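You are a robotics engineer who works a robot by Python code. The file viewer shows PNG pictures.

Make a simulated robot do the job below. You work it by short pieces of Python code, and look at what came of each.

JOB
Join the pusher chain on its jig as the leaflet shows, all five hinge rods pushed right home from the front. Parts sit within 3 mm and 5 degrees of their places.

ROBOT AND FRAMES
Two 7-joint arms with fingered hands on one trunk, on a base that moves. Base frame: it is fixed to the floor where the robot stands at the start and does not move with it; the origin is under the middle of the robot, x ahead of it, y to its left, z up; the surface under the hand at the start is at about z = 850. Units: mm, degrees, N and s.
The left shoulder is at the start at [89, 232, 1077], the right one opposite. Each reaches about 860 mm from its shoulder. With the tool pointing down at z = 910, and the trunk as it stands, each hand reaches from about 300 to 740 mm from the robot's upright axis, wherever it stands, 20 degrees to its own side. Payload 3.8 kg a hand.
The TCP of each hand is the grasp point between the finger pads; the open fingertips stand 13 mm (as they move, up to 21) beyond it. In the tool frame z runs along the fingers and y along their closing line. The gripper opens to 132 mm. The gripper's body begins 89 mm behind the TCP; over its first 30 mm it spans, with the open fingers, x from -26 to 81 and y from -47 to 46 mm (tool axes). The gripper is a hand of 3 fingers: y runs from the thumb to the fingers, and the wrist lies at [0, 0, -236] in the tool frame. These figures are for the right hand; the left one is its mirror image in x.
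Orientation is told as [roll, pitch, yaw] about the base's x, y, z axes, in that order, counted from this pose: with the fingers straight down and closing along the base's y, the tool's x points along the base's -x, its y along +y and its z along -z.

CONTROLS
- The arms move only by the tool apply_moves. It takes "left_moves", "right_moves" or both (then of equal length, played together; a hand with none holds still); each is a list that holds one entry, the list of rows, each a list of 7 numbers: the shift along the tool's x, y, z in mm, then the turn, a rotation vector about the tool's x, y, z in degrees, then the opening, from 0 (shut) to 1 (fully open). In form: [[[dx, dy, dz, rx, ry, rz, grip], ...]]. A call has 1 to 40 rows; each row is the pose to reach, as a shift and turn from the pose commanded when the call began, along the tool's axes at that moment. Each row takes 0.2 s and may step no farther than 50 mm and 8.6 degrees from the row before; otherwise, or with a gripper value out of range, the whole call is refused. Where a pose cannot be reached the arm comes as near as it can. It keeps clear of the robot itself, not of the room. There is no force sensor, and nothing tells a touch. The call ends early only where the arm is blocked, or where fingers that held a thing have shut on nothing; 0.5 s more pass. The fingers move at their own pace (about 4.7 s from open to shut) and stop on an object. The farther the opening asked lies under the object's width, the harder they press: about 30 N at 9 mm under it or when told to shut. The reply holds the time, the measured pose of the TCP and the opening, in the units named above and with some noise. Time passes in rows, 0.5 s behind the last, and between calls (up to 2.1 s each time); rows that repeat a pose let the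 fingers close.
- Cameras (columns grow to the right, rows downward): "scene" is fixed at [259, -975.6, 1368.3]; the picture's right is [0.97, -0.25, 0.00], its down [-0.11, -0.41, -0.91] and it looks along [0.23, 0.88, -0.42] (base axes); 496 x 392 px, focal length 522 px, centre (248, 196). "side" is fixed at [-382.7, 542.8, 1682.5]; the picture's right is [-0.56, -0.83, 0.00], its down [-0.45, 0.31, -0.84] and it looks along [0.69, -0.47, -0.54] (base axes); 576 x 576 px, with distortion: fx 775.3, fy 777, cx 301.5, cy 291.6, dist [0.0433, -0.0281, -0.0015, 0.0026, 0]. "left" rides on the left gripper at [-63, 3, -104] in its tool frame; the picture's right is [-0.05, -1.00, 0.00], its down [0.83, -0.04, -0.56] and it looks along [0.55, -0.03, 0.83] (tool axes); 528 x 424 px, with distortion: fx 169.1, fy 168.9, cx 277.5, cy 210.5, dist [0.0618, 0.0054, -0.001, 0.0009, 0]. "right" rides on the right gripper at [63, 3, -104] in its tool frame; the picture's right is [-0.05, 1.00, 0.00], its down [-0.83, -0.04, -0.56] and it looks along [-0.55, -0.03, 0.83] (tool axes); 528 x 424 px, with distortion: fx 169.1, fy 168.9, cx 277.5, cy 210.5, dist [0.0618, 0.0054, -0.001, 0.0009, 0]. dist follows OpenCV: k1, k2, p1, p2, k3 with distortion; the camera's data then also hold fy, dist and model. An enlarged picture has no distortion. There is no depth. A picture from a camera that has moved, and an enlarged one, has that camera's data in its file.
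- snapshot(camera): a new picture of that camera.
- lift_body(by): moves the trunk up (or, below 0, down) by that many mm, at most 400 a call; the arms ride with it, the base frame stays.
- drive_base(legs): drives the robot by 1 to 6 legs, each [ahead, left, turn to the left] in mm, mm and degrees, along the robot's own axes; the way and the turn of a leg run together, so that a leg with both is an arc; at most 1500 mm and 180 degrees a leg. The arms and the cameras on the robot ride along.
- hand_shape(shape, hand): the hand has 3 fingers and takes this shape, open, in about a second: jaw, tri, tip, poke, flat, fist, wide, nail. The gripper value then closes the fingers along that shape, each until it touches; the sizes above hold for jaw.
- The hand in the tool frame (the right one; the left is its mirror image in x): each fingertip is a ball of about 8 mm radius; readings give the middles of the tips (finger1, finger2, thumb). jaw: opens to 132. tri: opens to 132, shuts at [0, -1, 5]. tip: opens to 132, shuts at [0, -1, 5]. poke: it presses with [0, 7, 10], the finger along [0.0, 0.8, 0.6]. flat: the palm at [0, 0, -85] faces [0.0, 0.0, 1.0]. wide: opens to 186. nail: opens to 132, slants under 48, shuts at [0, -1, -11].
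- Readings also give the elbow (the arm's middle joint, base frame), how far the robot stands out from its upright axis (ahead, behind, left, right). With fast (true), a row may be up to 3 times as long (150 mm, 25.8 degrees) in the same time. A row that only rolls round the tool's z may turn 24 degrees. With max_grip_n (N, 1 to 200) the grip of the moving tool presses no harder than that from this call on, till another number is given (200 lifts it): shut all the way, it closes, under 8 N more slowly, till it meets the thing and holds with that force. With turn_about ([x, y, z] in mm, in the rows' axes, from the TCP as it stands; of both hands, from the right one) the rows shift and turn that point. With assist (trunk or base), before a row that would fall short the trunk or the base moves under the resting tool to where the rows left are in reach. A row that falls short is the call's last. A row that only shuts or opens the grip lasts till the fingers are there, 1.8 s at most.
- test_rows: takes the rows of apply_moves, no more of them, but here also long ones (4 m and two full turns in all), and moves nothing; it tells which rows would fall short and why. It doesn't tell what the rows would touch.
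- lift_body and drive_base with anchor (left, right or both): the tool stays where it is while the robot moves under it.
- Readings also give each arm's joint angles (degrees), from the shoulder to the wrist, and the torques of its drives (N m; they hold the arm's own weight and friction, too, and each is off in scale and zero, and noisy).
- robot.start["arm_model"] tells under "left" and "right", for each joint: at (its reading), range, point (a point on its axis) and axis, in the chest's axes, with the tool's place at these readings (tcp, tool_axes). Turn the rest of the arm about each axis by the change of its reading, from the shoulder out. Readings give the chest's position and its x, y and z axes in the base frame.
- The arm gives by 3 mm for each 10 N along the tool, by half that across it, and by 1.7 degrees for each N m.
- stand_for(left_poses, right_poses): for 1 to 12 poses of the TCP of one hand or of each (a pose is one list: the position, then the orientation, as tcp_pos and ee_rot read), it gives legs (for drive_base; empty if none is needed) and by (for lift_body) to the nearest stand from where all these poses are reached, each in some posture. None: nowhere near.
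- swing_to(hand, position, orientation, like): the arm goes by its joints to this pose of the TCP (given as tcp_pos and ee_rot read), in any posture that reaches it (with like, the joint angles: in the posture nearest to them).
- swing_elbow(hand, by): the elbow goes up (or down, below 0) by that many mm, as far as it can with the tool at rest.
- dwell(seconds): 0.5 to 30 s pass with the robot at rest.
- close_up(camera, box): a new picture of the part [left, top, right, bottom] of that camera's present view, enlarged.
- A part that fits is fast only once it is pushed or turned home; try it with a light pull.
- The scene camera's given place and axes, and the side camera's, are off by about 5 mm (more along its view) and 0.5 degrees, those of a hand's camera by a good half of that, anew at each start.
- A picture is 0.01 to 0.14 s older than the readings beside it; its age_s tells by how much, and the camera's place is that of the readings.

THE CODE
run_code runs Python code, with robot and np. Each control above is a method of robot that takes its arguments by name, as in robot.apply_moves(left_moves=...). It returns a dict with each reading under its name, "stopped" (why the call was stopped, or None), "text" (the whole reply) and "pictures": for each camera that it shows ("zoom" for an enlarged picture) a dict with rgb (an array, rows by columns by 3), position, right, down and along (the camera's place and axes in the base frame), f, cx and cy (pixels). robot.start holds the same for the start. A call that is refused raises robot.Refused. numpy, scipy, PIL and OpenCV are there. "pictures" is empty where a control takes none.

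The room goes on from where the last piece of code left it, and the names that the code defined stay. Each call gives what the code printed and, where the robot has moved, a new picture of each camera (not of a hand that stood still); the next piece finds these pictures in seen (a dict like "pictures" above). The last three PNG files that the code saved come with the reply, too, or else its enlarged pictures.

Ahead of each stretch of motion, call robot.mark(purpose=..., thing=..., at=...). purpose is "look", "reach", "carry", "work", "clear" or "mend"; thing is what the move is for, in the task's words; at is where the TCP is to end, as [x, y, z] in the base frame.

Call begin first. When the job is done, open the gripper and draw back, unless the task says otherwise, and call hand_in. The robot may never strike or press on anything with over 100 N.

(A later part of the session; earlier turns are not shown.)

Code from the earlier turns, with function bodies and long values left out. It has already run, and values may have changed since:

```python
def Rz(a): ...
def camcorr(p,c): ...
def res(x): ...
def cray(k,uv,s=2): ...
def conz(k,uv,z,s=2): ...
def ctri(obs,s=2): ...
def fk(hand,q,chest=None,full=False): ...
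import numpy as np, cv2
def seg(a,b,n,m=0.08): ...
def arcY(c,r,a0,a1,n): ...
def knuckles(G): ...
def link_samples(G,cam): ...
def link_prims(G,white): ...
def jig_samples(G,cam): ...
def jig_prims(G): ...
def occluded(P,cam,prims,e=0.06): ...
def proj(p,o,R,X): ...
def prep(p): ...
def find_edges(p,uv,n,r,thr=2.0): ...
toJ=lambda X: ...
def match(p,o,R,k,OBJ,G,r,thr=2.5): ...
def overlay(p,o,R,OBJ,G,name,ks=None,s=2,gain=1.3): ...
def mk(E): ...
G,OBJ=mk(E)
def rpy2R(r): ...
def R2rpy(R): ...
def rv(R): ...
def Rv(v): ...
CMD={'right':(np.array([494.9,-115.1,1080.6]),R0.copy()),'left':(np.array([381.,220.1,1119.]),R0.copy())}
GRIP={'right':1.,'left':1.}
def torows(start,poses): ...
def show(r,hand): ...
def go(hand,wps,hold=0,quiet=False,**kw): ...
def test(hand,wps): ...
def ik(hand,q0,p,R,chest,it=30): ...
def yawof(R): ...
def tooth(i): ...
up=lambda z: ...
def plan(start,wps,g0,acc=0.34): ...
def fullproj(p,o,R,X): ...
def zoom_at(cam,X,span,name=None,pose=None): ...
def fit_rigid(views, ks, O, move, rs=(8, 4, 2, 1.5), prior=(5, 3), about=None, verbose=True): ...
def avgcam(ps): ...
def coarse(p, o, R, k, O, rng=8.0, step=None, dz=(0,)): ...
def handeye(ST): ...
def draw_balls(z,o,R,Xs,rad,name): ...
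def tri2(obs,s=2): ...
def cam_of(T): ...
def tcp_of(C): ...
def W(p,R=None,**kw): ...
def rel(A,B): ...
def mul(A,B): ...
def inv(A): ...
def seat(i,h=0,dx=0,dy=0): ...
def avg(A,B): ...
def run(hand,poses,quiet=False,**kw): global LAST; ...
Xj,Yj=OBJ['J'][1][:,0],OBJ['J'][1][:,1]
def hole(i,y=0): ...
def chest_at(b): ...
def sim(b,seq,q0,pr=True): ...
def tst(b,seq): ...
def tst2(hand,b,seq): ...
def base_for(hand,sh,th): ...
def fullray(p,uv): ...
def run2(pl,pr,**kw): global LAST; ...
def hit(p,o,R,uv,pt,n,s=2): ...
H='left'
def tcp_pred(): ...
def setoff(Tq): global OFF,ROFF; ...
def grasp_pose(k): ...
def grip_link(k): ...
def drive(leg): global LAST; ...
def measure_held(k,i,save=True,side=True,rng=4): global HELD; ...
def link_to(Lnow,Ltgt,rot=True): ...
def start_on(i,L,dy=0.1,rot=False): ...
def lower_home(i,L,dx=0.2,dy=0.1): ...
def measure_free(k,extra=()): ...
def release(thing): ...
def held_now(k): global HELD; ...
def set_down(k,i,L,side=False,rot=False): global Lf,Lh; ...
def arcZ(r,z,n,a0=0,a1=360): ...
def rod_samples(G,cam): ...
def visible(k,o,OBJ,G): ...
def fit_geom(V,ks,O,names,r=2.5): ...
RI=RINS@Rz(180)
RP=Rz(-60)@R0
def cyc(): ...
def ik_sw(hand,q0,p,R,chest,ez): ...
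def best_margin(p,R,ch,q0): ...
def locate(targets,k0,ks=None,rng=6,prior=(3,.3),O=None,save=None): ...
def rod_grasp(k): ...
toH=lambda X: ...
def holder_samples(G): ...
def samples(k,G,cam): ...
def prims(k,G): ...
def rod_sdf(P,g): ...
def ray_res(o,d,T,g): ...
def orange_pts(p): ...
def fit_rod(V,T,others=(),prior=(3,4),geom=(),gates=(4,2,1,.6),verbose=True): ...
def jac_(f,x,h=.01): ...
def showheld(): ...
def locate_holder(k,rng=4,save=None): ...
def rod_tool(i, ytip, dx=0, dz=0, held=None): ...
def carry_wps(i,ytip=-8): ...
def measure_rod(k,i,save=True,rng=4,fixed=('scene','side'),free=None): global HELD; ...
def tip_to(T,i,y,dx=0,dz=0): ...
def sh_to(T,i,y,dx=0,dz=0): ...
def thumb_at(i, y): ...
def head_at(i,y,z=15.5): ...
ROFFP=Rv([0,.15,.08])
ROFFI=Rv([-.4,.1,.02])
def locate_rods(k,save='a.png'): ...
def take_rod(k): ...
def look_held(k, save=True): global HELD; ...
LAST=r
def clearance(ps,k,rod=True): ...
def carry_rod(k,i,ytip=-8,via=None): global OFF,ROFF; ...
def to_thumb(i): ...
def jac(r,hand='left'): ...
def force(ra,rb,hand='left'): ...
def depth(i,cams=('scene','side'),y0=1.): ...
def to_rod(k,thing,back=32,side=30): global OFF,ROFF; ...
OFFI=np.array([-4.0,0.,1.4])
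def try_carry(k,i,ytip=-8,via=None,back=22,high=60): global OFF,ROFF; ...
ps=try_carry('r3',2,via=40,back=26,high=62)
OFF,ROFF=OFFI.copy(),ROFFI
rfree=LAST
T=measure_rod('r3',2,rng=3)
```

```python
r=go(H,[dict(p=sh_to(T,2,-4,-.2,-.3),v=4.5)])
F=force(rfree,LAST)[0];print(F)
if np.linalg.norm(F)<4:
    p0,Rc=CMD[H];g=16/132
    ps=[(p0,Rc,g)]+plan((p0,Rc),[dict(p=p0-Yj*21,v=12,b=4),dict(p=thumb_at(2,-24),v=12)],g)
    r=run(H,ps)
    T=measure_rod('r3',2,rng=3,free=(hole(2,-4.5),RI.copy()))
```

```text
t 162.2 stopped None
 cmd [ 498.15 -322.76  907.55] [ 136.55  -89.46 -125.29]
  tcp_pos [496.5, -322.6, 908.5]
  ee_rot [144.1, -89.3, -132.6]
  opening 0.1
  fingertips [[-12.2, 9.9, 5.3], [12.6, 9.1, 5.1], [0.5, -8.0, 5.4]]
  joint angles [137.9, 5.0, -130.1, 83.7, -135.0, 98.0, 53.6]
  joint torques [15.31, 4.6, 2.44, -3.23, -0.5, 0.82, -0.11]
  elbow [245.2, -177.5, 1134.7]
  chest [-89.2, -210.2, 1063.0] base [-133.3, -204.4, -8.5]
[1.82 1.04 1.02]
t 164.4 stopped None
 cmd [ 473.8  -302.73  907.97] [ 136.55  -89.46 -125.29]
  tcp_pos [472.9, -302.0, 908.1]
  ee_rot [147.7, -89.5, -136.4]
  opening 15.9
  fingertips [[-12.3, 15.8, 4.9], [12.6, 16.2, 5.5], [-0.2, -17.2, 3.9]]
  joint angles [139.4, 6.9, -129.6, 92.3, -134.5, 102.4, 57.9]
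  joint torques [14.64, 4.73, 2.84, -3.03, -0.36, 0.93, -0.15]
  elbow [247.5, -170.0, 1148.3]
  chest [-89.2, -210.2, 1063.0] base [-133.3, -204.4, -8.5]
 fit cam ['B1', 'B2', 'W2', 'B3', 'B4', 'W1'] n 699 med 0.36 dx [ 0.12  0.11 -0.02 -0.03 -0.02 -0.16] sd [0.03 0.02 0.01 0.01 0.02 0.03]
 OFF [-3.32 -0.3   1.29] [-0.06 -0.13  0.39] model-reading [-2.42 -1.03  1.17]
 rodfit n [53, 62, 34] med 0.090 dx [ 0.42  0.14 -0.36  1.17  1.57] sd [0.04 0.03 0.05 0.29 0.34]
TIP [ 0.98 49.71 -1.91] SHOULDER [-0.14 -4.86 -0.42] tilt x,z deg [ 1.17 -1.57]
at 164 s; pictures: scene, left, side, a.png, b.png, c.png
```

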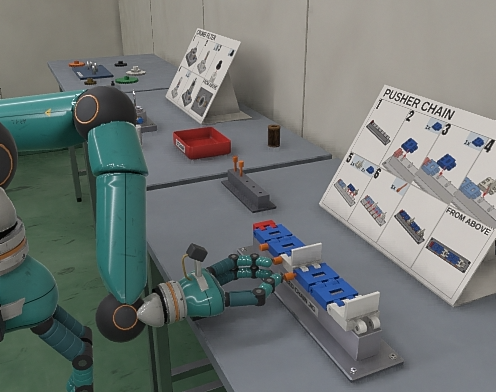

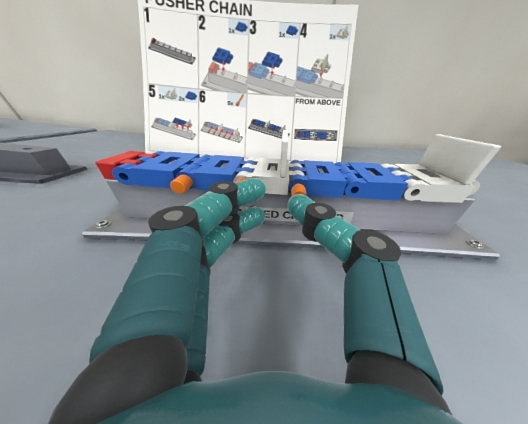

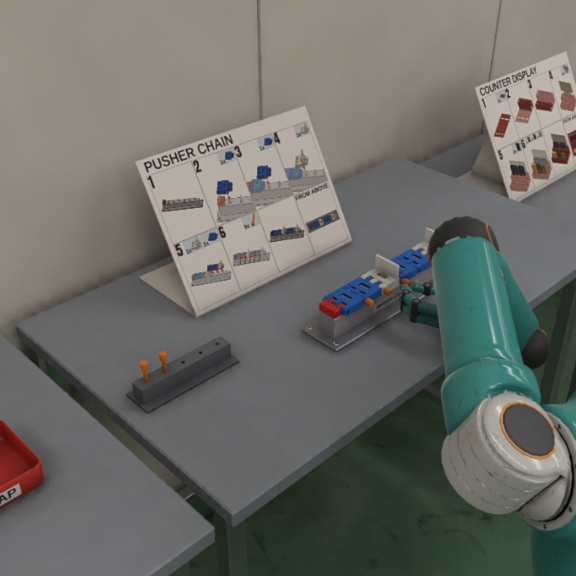

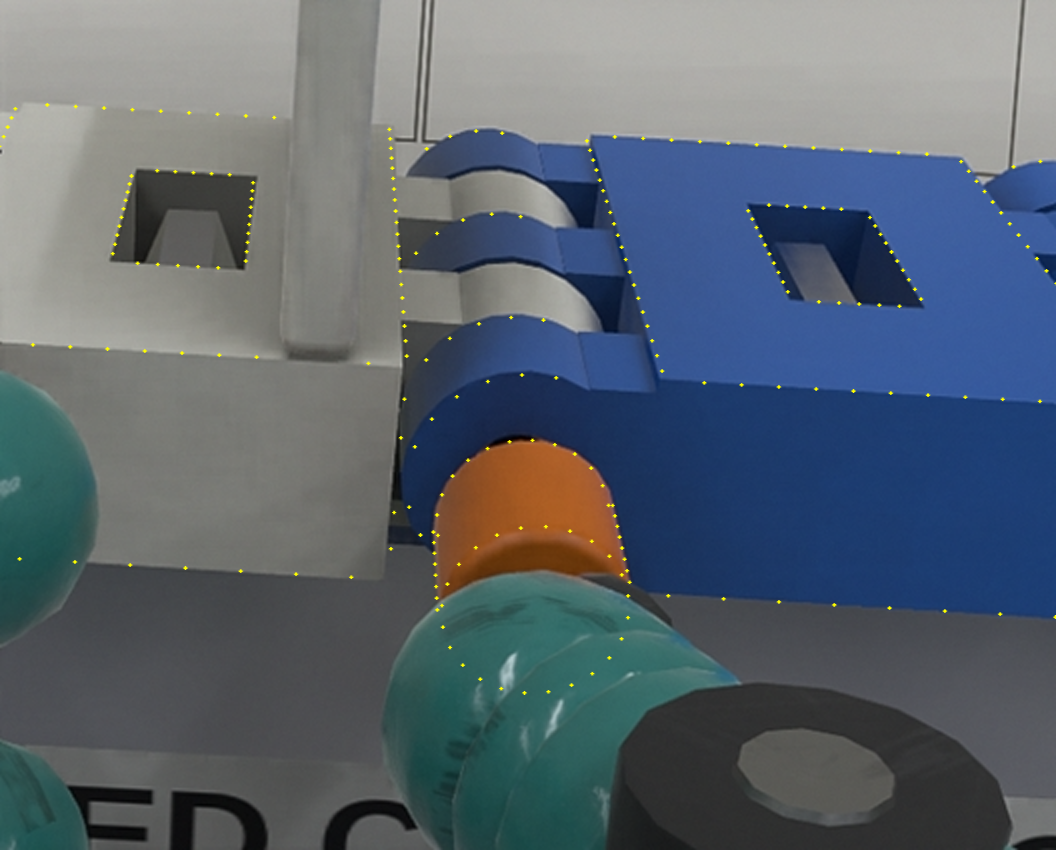

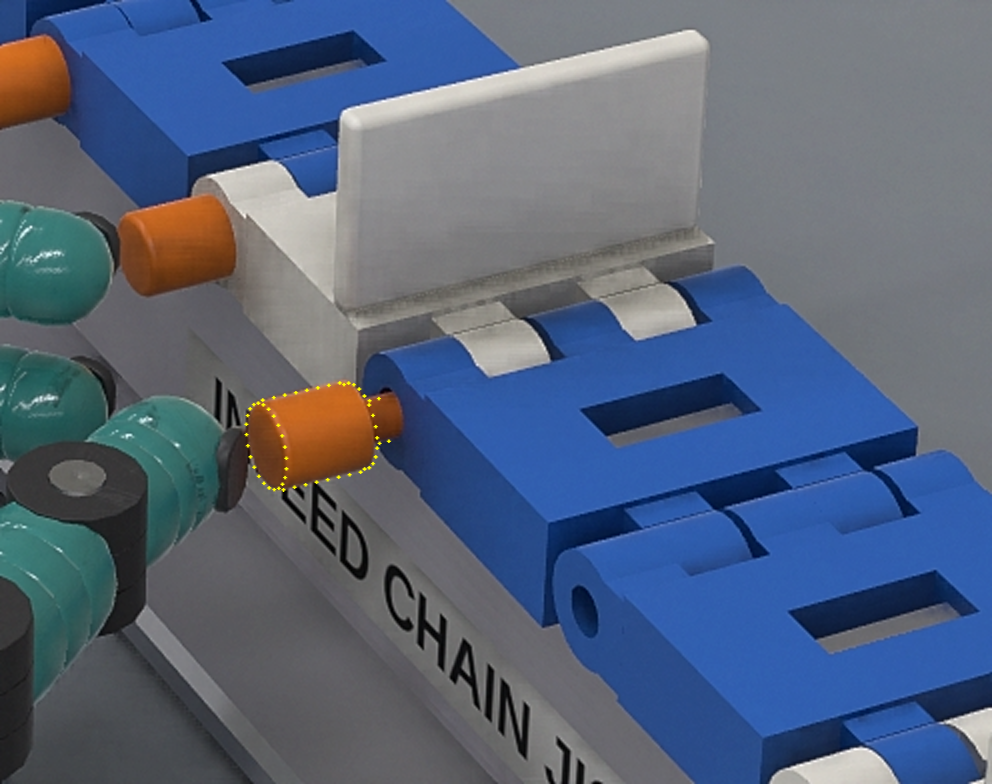

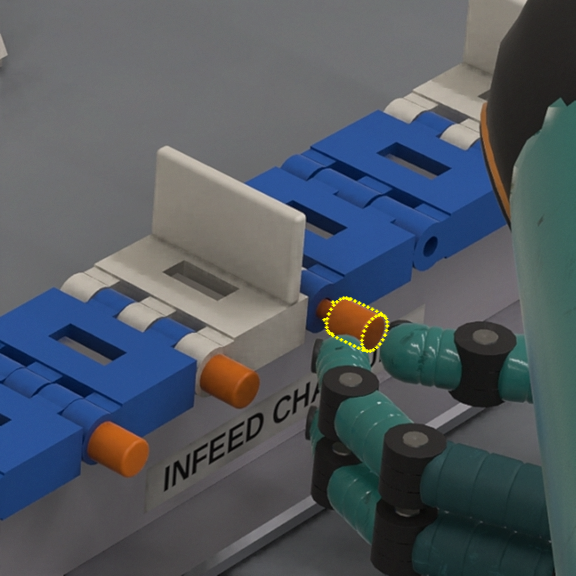

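```python
r0=LAST;OFFs=OFF.copy();ROFFs=ROFF.copy()
r=go(H,[dict(p=thumb_at(2,-21)-Xj*1.5,v=2.5,b=1),dict(p=thumb_at(2,-12)-Xj*1.5,v=2.5,b=1),dict(p=thumb_at(2,1)-Xj*2.5,v=3)],hold=1)
print(force(r0,LAST)[0]);print(depth(2,('scene',)),depth(2,('side',)))
a=zoom_at('scene',hole(2,-5),80,'a.png'); b=zoom_at('side',hole(2,-5)-Xj*25,140,'b.png')
```

```text
t 167.1 stopped None
 cmd [ 497.79 -295.6   907.27] [ 136.55  -89.46 -125.29]
  tcp_pos [486.3, -298.4, 907.0]
  ee_rot [137.8, -89.4, -127.2]
  opening 16.7
  fingertips [[-12.3, 15.8, 4.9], [12.6, 16.2, 5.5], [0.0, -14.9, 2.7]]
  joint angles [138.8, 7.9, -130.8, 91.4, -136.3, 100.2, 57.6]
  joint torques [14.78, 10.79, -1.43, -6.73, -0.02, 0.56, -0.09]
  elbow [254.5, -164.9, 1144.6]
  chest [-91.4, -211.1, 1063.9] base [-133.3, -204.4, -8.5]
[ 0.09 17.93 -1.19]
[-0.59  1.95  0.02] [-0.02  2.5  -1.28]
at 167 s; pictures: scene, left, side, a.png, b.png
```

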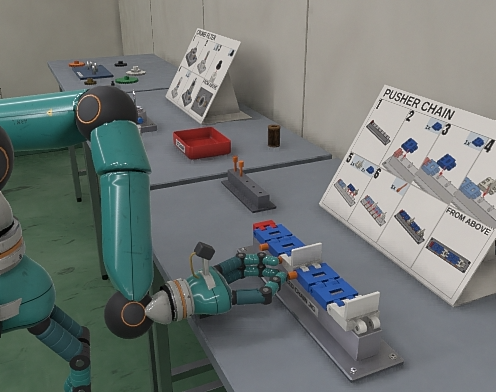

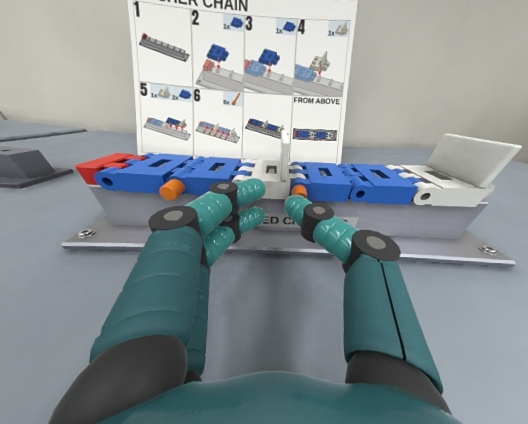

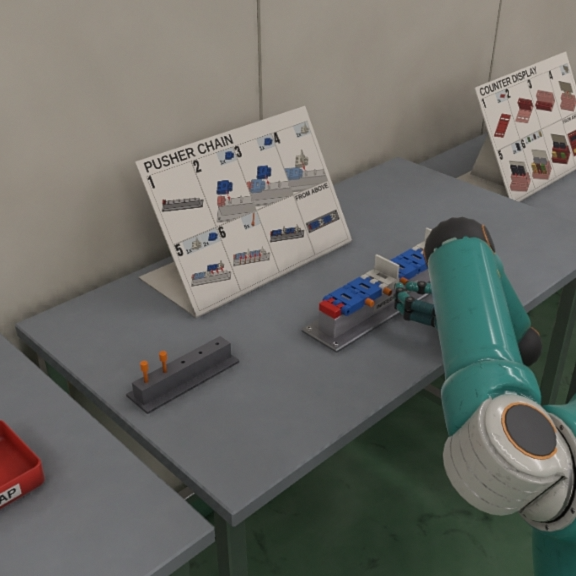

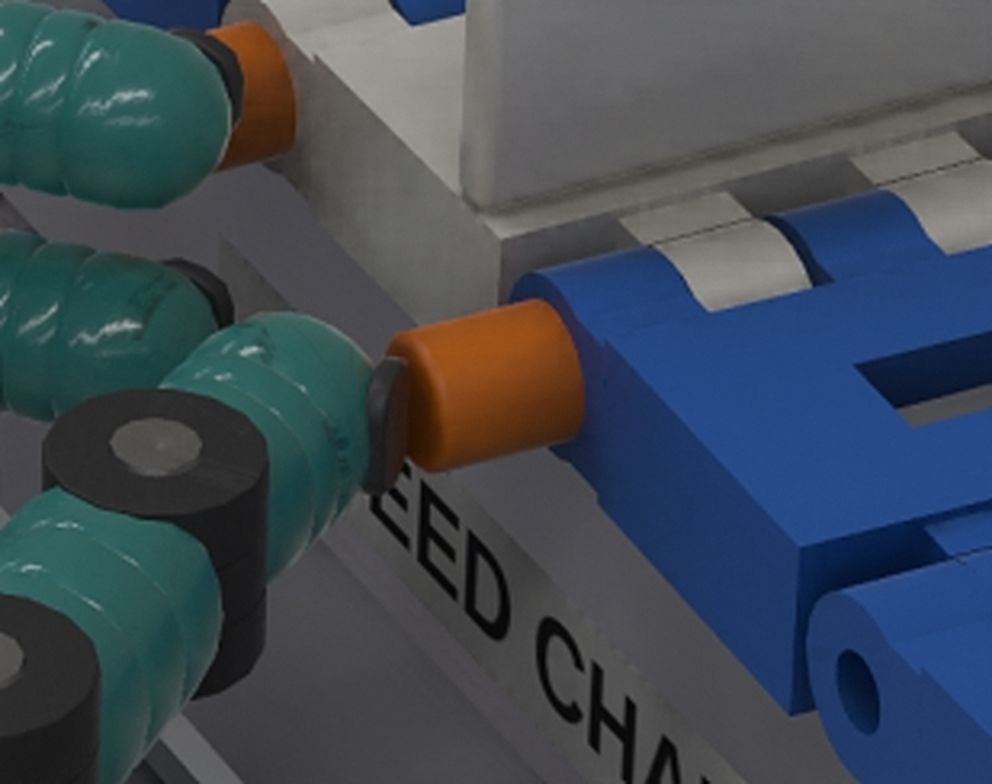

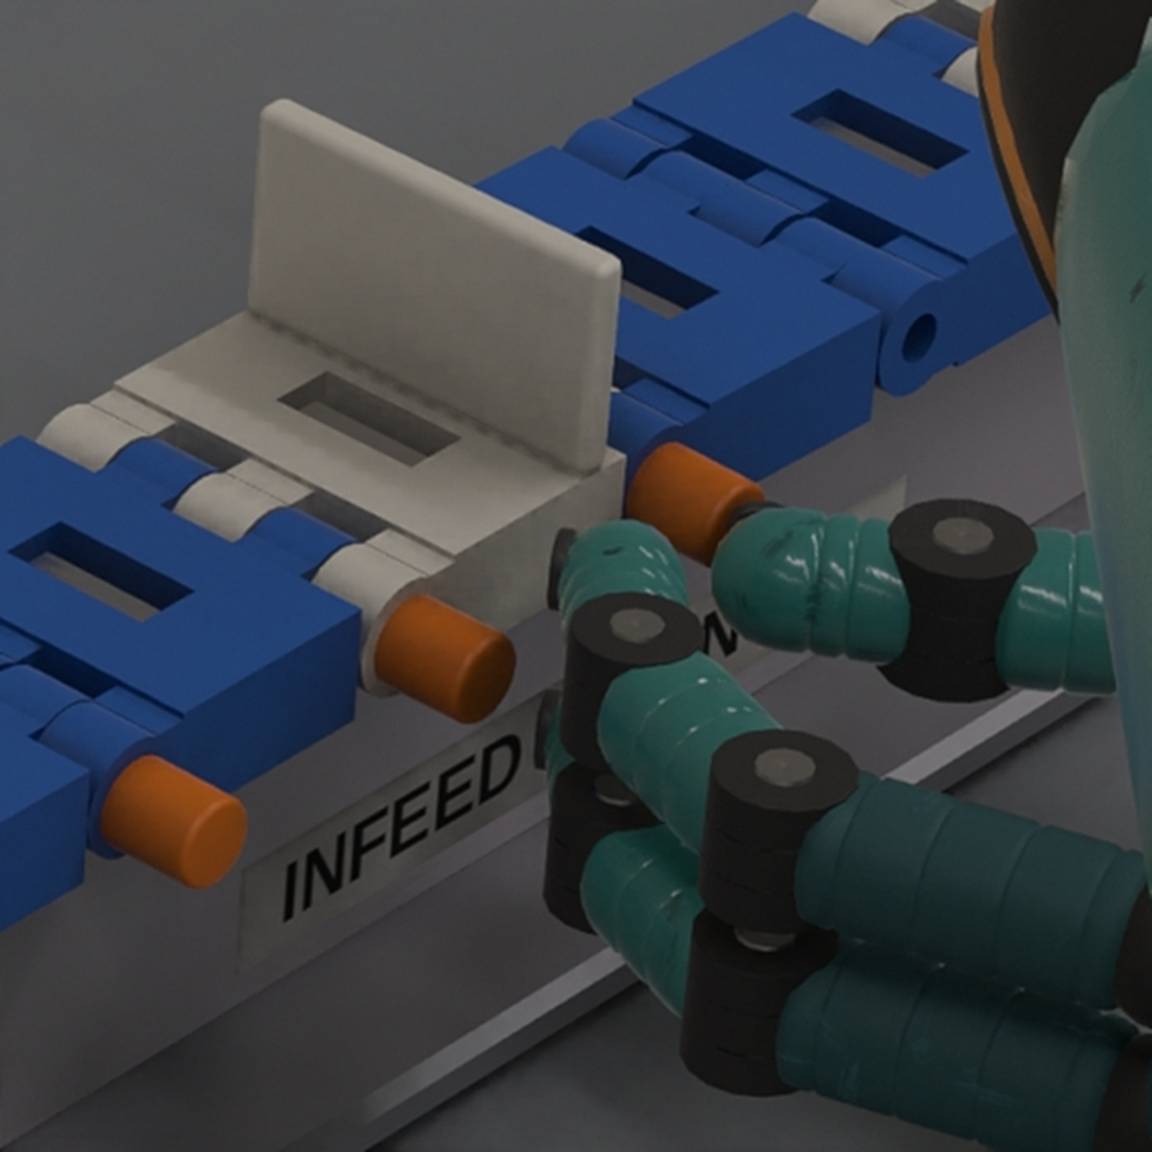

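```python
OFF,ROFF=OFFs.copy(),ROFFs.copy()
ph=head_at(2,0.3)
r=go(H,[dict(p=thumb_at(2,-20),v=10,b=3),dict(p=ph-Yj*19,v=12,b=4),dict(p=ph-Yj*5,v=6)])
T=measure_rod('r3',2,rng=4,free=(hole(2,1.8),RI.copy()))
print(depth(2,('scene',)), 'head in tool',rel(tcp_pred(),T)[0])
```

```text
t 169.0 stopped None
 cmd [ 495.69 -321.38  907.14] [ 136.55  -89.46 -125.29]
  tcp_pos [495.0, -318.6, 906.1]
  ee_rot [142.0, -89.4, -130.5]
  opening 15.8
  fingertips [[-12.3, 15.8, 4.9], [12.6, 16.2, 5.5], [0.1, -17.5, 4.1]]
  joint angles [137.6, 5.3, -129.9, 84.5, -135.4, 98.7, 54.0]
  joint torques [14.91, 4.76, 2.66, -3.47, -0.51, 0.61, -0.08]
  elbow [247.1, -175.9, 1135.9]
  chest [-90.0, -210.7, 1063.8] base [-133.3, -204.4, -8.5]
 fit cam ['B1', 'B2', 'W2', 'B3', 'B4', 'W1'] n 635 med 0.34 dx [ 0.15  0.02 -0.04  0.02 -0.11 -0.05] sd [0.03 0.02 0.01 0.01 0.02 0.02]
 OFF [-2.91  0.95  0.12] [-0.02 -0.12  0.36] model-reading [-2.23 -1.83  1.16]
 rodfit n [87, 39, 0] med 0.055 dx [ 0.42  0.39 -0.11 -0.36  0.82] sd [0.07 0.07 0.04 0.39 0.39]
TIP [-0.73 56.28 -1.2 ] SHOULDER [-0.39  1.69 -0.42] tilt x,z deg [-0.36 -0.82]
[ 0.03  1.49 -0.07] head in tool [-0.71  3.27 21.25]
at 169 s; pictures: scene, left, side, a.png, b.png, c.png
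```

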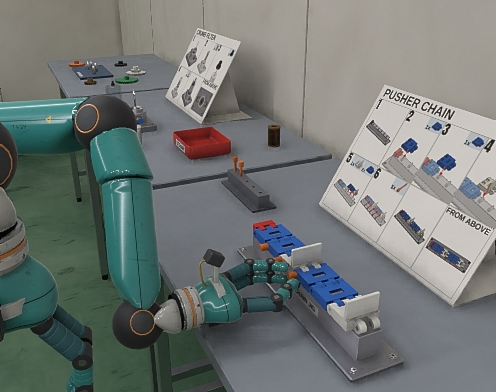

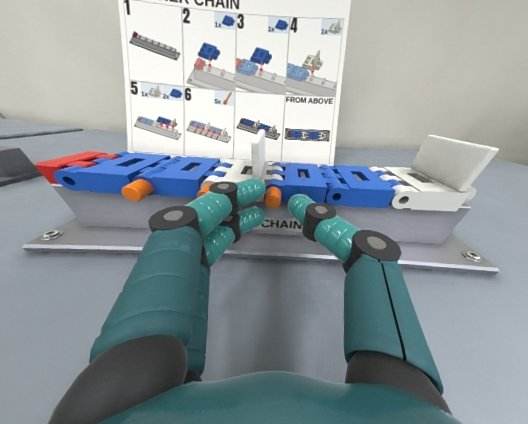

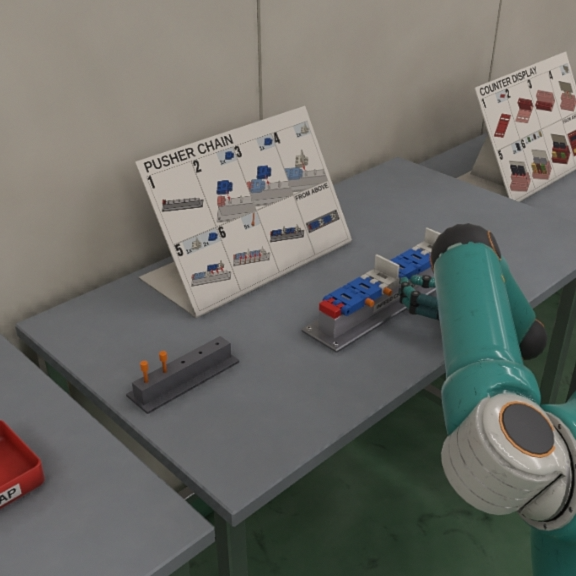

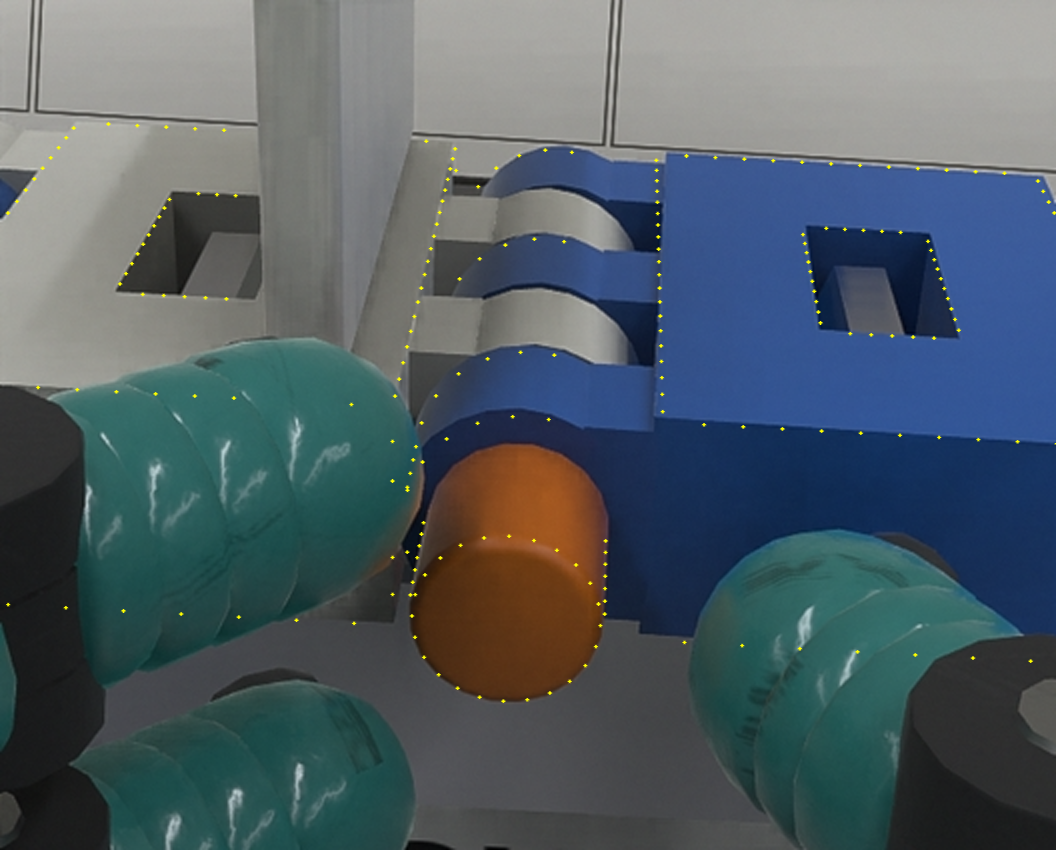

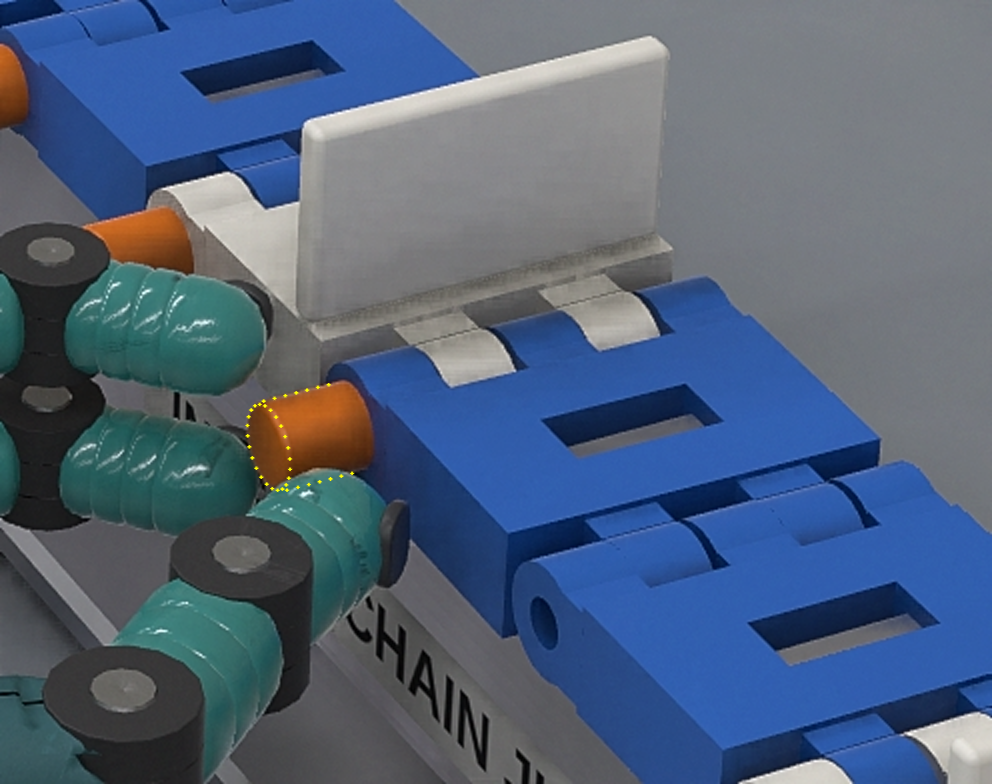

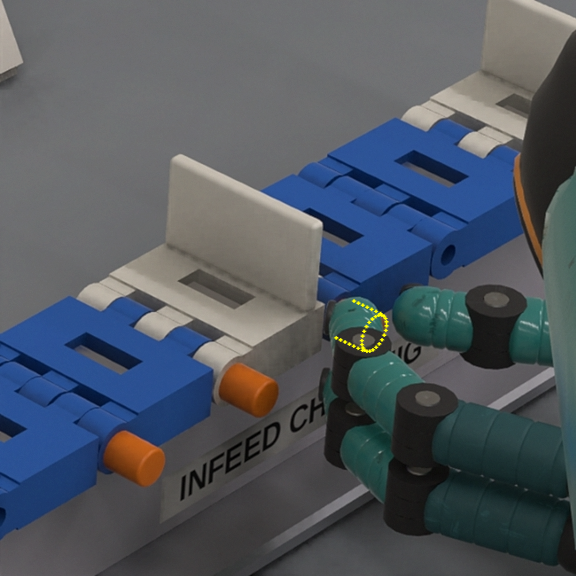

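```python
ph=CMD[H][0]+CMD[H][1]@(rel(tcp_pred(),T)[0]-np.array([0,4.2,16.8]))
ps=plan(CMD[H],[dict(p=ph,v=3)],GRIP[H]);ps+=[(ps[-1][0],ps[-1][1],1.0/132)]*2
r1_=run(H,ps,max_grip_n=3);print('gripped',depth(2,('scene',)))
a=zoom_at('scene',hole(2,-5),80,'a.png')
r=go(H,[dict(p=ph-Yj*2.5,v=1.2)],max_grip_n=3);print('pulled',depth(2,('scene',),y0=0),force(r1_,LAST)[0])
b=zoom_at('scene',hole(2,-5),80,'b.png')
```

```text
t 171.1 stopped None
 cmd [ 500.23 -321.43  907.88] [ 136.55  -89.46 -125.29]
  tcp_pos [498.5, -319.4, 908.4]
  ee_rot [144.9, -89.3, -133.4]
  opening 0.0
  fingertips [[-11.8, 8.4, 6.2], [11.5, 10.4, 4.9], [0.0, -9.2, 3.5]]
  joint angles [137.6, 5.5, -130.0, 84.0, -135.6, 98.1, 53.6]
  joint torques [15.15, 4.3, 2.34, -2.81, -0.28, 0.81, -0.12]
  elbow [247.2, -174.8, 1131.9]
  chest [-90.0, -210.8, 1063.8] base [-133.3, -204.4, -8.5]
gripped [-0.01  1.26  0.01]
t 172.0 stopped None
 cmd [ 497.77 -321.86  907.88] [ 136.55  -89.46 -125.29]
  tcp_pos [497.4, -321.3, 907.9]
  ee_rot [144.5, -89.3, -132.9]
  opening 0.0
  fingertips [[-11.8, 8.4, 6.2], [11.5, 10.4, 4.9], [0.0, -9.2, 3.5]]
  joint angles [137.6, 5.3, -129.9, 83.9, -135.5, 98.2, 53.5]
  joint torques [14.86, 3.93, 3.03, -2.98, -0.43, 0.76, -0.14]
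  elbow [246.9, -176.3, 1134.9]
  chest [-89.9, -210.7, 1063.8] base [-133.2, -204.4, -8.5]
pulled [ 0.02  0.29 -0.96] [ 1.14 -0.01 -0.51]
at 172 s; pictures: scene, left, side, a.png, b.png
```

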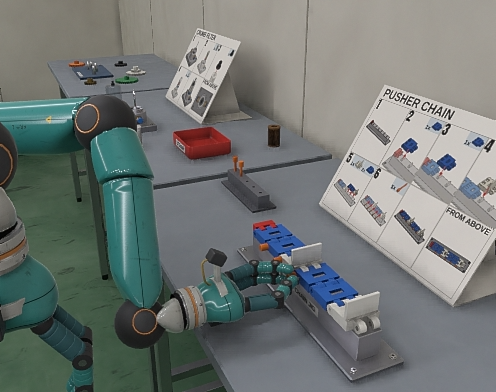

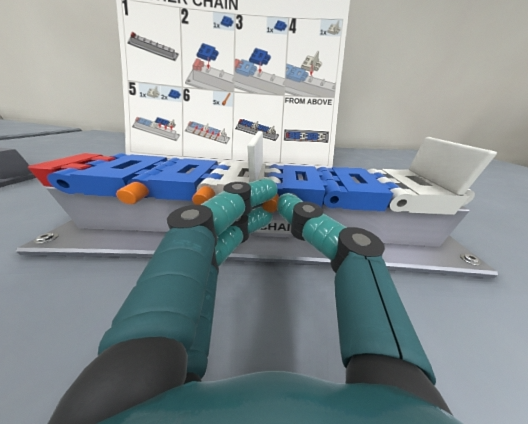

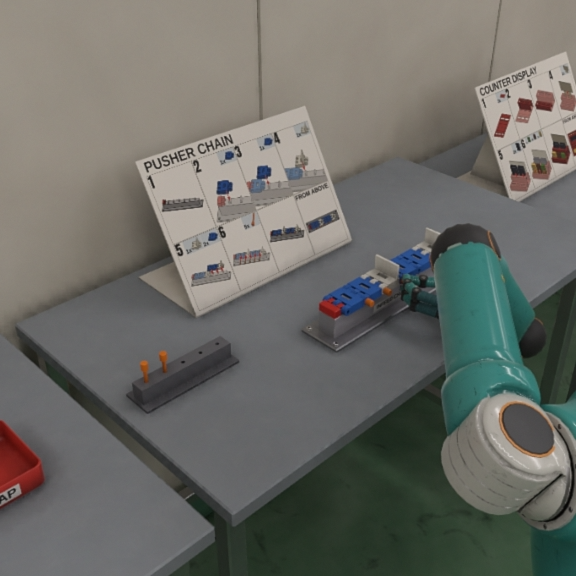

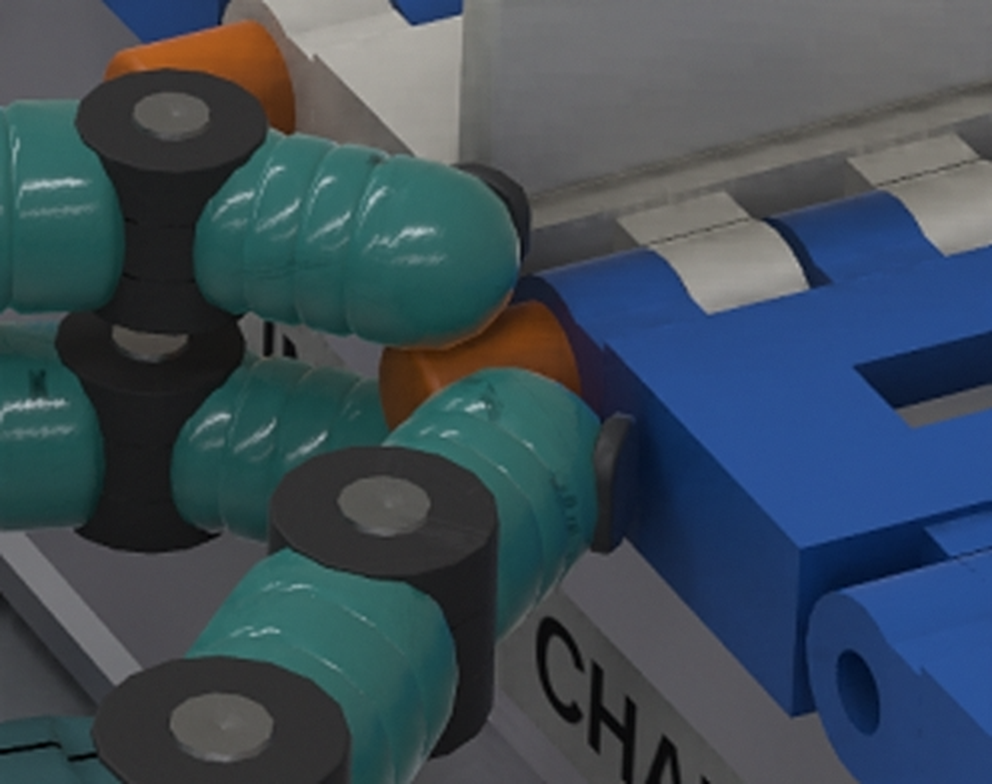

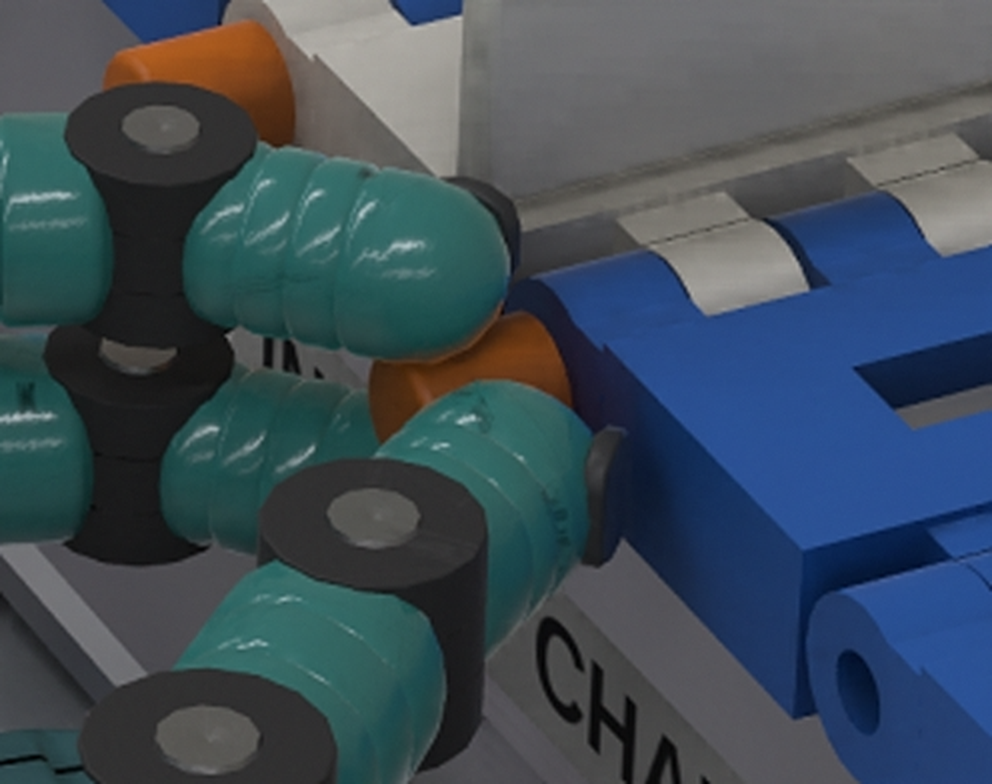

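```python
r=go(H,[dict(p=ph-Yj*5,v=1.2)],max_grip_n=3);print('pulled',depth(2,('scene',),y0=-2),force(r1_,LAST)[0])
b=zoom_at('scene',hole(2,-5),80,'b.png')
```

```text
t 172.9 stopped None
 cmd [ 495.31 -322.3   907.88] [ 136.55  -89.46 -125.29]
  tcp_pos [495.0, -321.5, 908.0]
  ee_rot [140.0, -89.4, -128.6]
  opening 0.0
  fingertips [[-11.8, 8.4, 6.2], [11.5, 10.4, 4.9], [0.0, -9.2, 3.5]]
  joint angles [137.8, 5.2, -129.6, 84.5, -135.3, 98.7, 53.7]
  joint torques [15.84, 4.97, 2.92, -2.48, -0.39, 0.85, -0.08]
  elbow [246.0, -176.8, 1135.0]
  chest [-89.9, -210.7, 1063.8] base [-133.3, -204.4, -8.5]
pulled [ 0.02 -3.31 -0.86] [-0.66 -0.86  1.3 ]
at 173 s; pictures: scene, left, side, b.png
```

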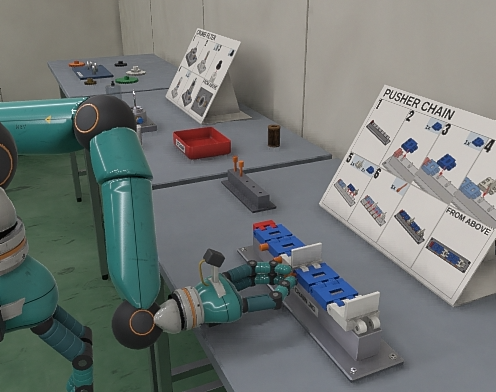

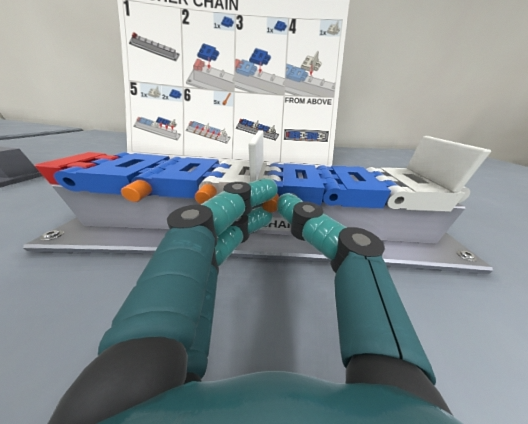

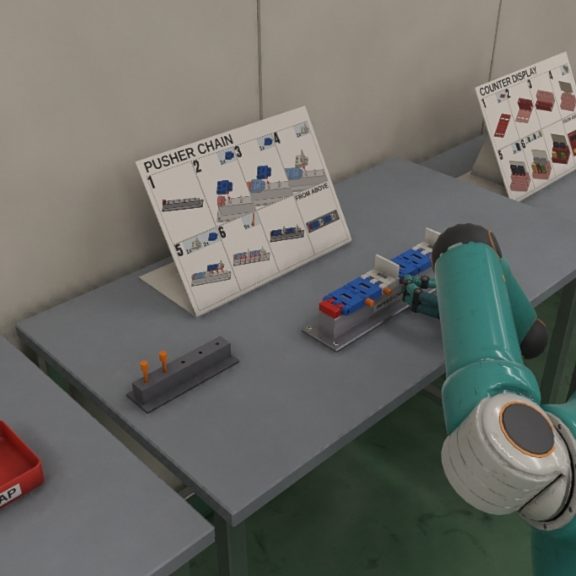

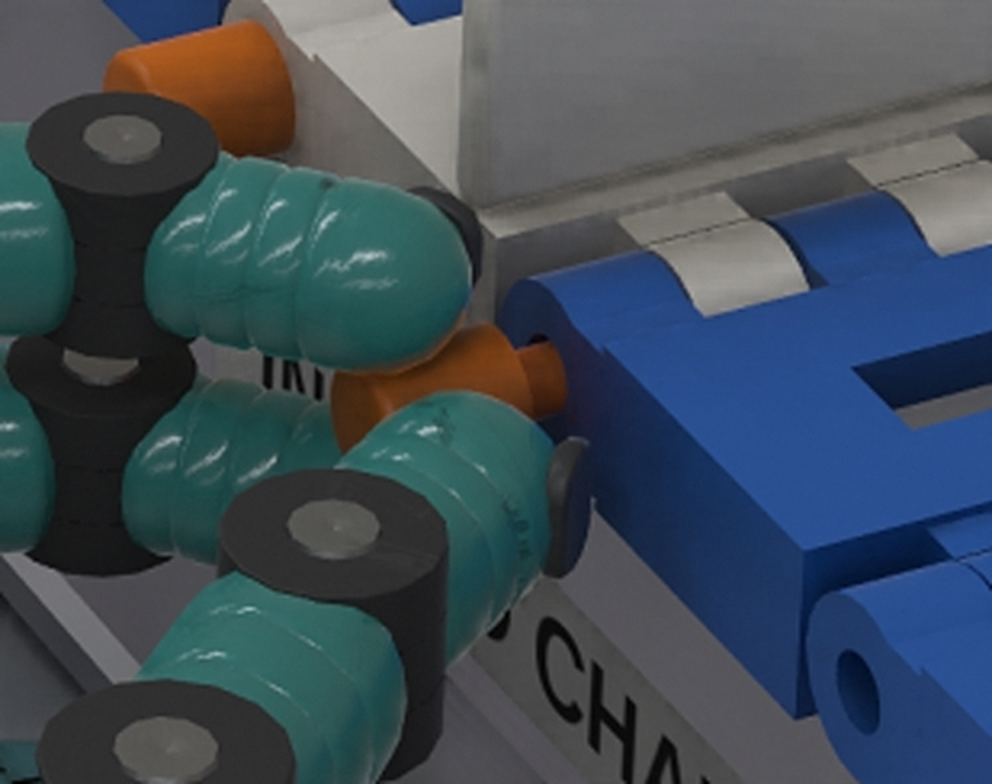

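```python
r=go(H,[dict(p=ph+Yj*2+up(.3),v=2)],max_grip_n=4);print('pushed',depth(2,('scene',),y0=1),force(r1_,LAST)[0])
robot.mark(purpose='clear',thing='third hinge rod',at=(CMD[H][0]+OFF).tolist())
r=run(H,[(CMD[H][0],CMD[H][1],16/132)])
print('released',depth(2,('scene',),y0=1))
b=zoom_at('scene',hole(2,-5),80,'b.png')
```

```text
t 173.9 stopped None
 cmd [ 502.2  -321.09  908.18] [ 136.55  -89.46 -125.29]
  tcp_pos [499.4, -320.4, 907.6]
  ee_rot [143.5, -89.4, -132.0]
  opening 0.0
  fingertips [[-11.6, 7.0, 4.9], [11.7, 10.1, 6.0], [-0.2, -8.3, 4.2]]
  joint angles [137.6, 5.5, -130.0, 83.8, -135.7, 98.0, 53.4]
  joint torques [15.05, 5.62, 2.56, -3.76, -0.48, 0.75, -0.1]
  elbow [246.8, -177.5, 1133.9]
  chest [-90.1, -210.7, 1063.8] base [-133.3, -204.4, -8.5]
pushed [ 0.03  1.32 -0.04] [ 1.13  3.64 -0.29]
t 174.9 stopped None
 cmd [ 502.2  -321.09  908.18] [ 136.55  -89.46 -125.29]
  tcp_pos [499.7, -320.3, 907.6]
  ee_rot [143.3, -89.4, -131.7]
  opening 21.0
  fingertips [[-12.3, 16.4, 4.6], [11.8, 15.3, 4.4], [1.0, -18.9, 3.1]]
  joint angles [137.6, 5.6, -130.0, 83.8, -135.7, 97.9, 53.4]
  joint torques [15.66, 4.87, 2.47, -3.23, -0.48, 0.7, -0.1]
  elbow [246.8, -177.5, 1133.9]
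  chest [-90.0, -210.7, 1063.8] base [-133.2, -204.4, -8.5]
released [ 0.03  0.73 -0.49]
at 175 s; pictures: scene, left, side, b.png
```

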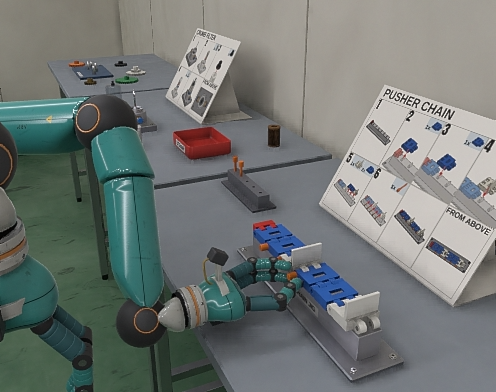

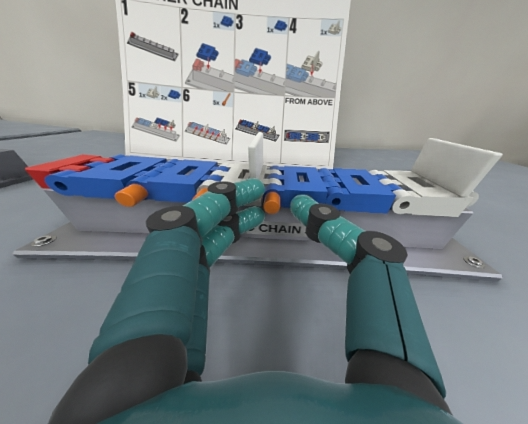

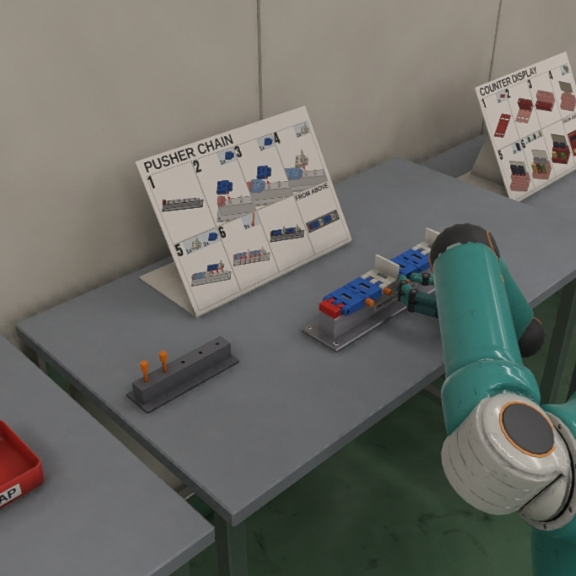

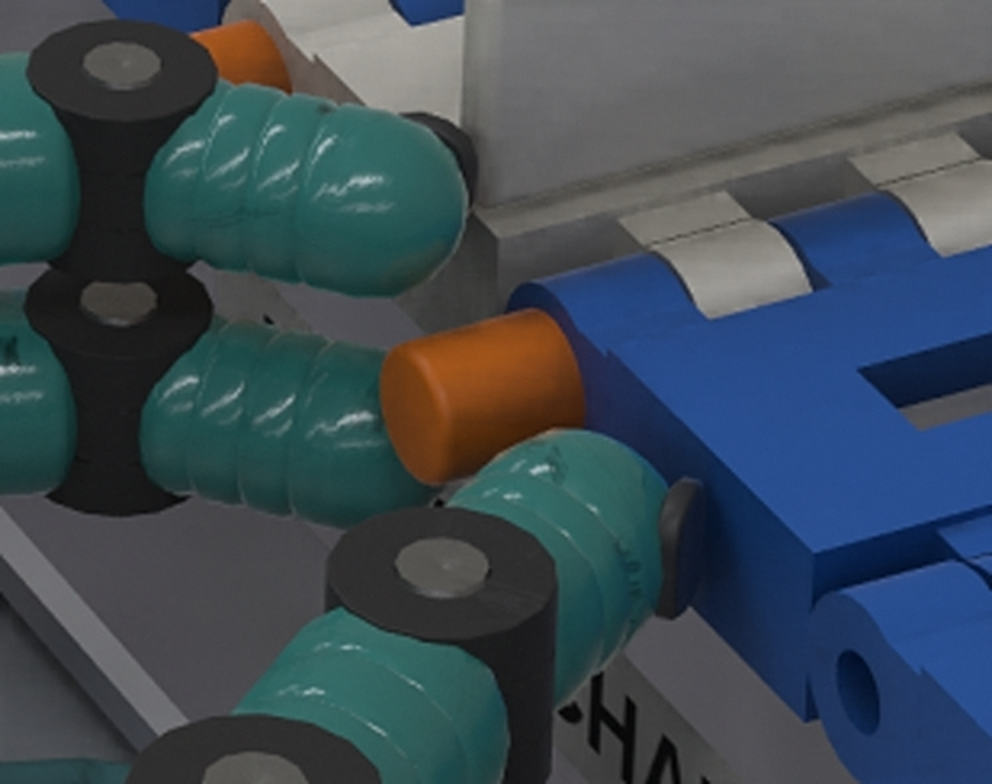

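```python
OBJ['r3']=(hole(2,.7)-up(.4),RI.copy())
OFFP=np.array([-4.6,.8,1.0])
def to_rod(k,thing,back=32,side=30):
    global OFF,ROFF
    p0=CMD[H][0];OFF,ROFF=OFFP.copy(),ROFFP
    gp=rod_grasp(k)
    wp=[dict(p=p0-Yj*back,b=back/2,v=16),dict(p=p0-Yj*(back+16)+up(60)-Xj*side,b=35,g=22/132),W(gp+up(48),RP,b=28),W(gp+up(16),v=12)]
    ps=plan(CMD[H],wp,GRIP[H]);t=robot.test_rows(left_moves=[torows(CMD[H],ps)])['text'];assert t.startswith('every'),t
    c=clearance(ps,k,rod=False);print(c);assert min(c[2:-4])>=12
    robot.mark(purpose='reach',thing=thing,at=gp.tolist())
    return run(H,ps)
r=to_rod('r4','fourth hinge rod',back=34)
locate_rods('r4')
for i in range(3): print(i,depth(i,('scene',)))
```

```text
[1, 10, 23, 33, 45, 40, 38, 36, 36, 37, 43, 62, 82, 77, 74, 72, 60, 45, 35, 24, 14, 10]
t 179.9 stopped None
 cmd [543.73 159.72 940.54] [  0.13  -0.07 -60.08]
  tcp_pos [541.3, 160.4, 939.6]
  ee_rot [0.0, -0.3, -60.0]
  opening 23.0
  fingertips [[-12.3, 19.1, 4.9], [11.9, 18.8, 4.5], [-0.7, -20.1, 3.9]]
  joint angles [133.2, 75.4, -113.6, 55.1, -62.1, 86.3, -139.6]
  joint torques [13.56, -0.18, 4.88, -2.6, -0.11, -0.21, -0.07]
  elbow [243.8, 189.9, 1176.8]
  chest [-89.8, -210.8, 1063.6] base [-133.2, -204.4, -8.5]
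 fit cam ['H', 'r4', 'r5'] n 360 med 0.26 dx [ 0.04 -0.08  0.13 -0.02  0.02  0.  ] sd [0.02 0.04 0.08 0.04 0.03 0.01]
 OFF [-4.58  1.05  0.6 ] [-0.5  -0.15  0.18] model-reading [-2.16  0.38  1.53]
rod in tool [ 0.09  3.86 30.6 ]
0 [-0.01  0.97 -0.44]
1 [-0.01  1.15 -0.05]
2 [-0.01  1.3  -0.56]
at 180 s; pictures: scene, left, side, a.png
```

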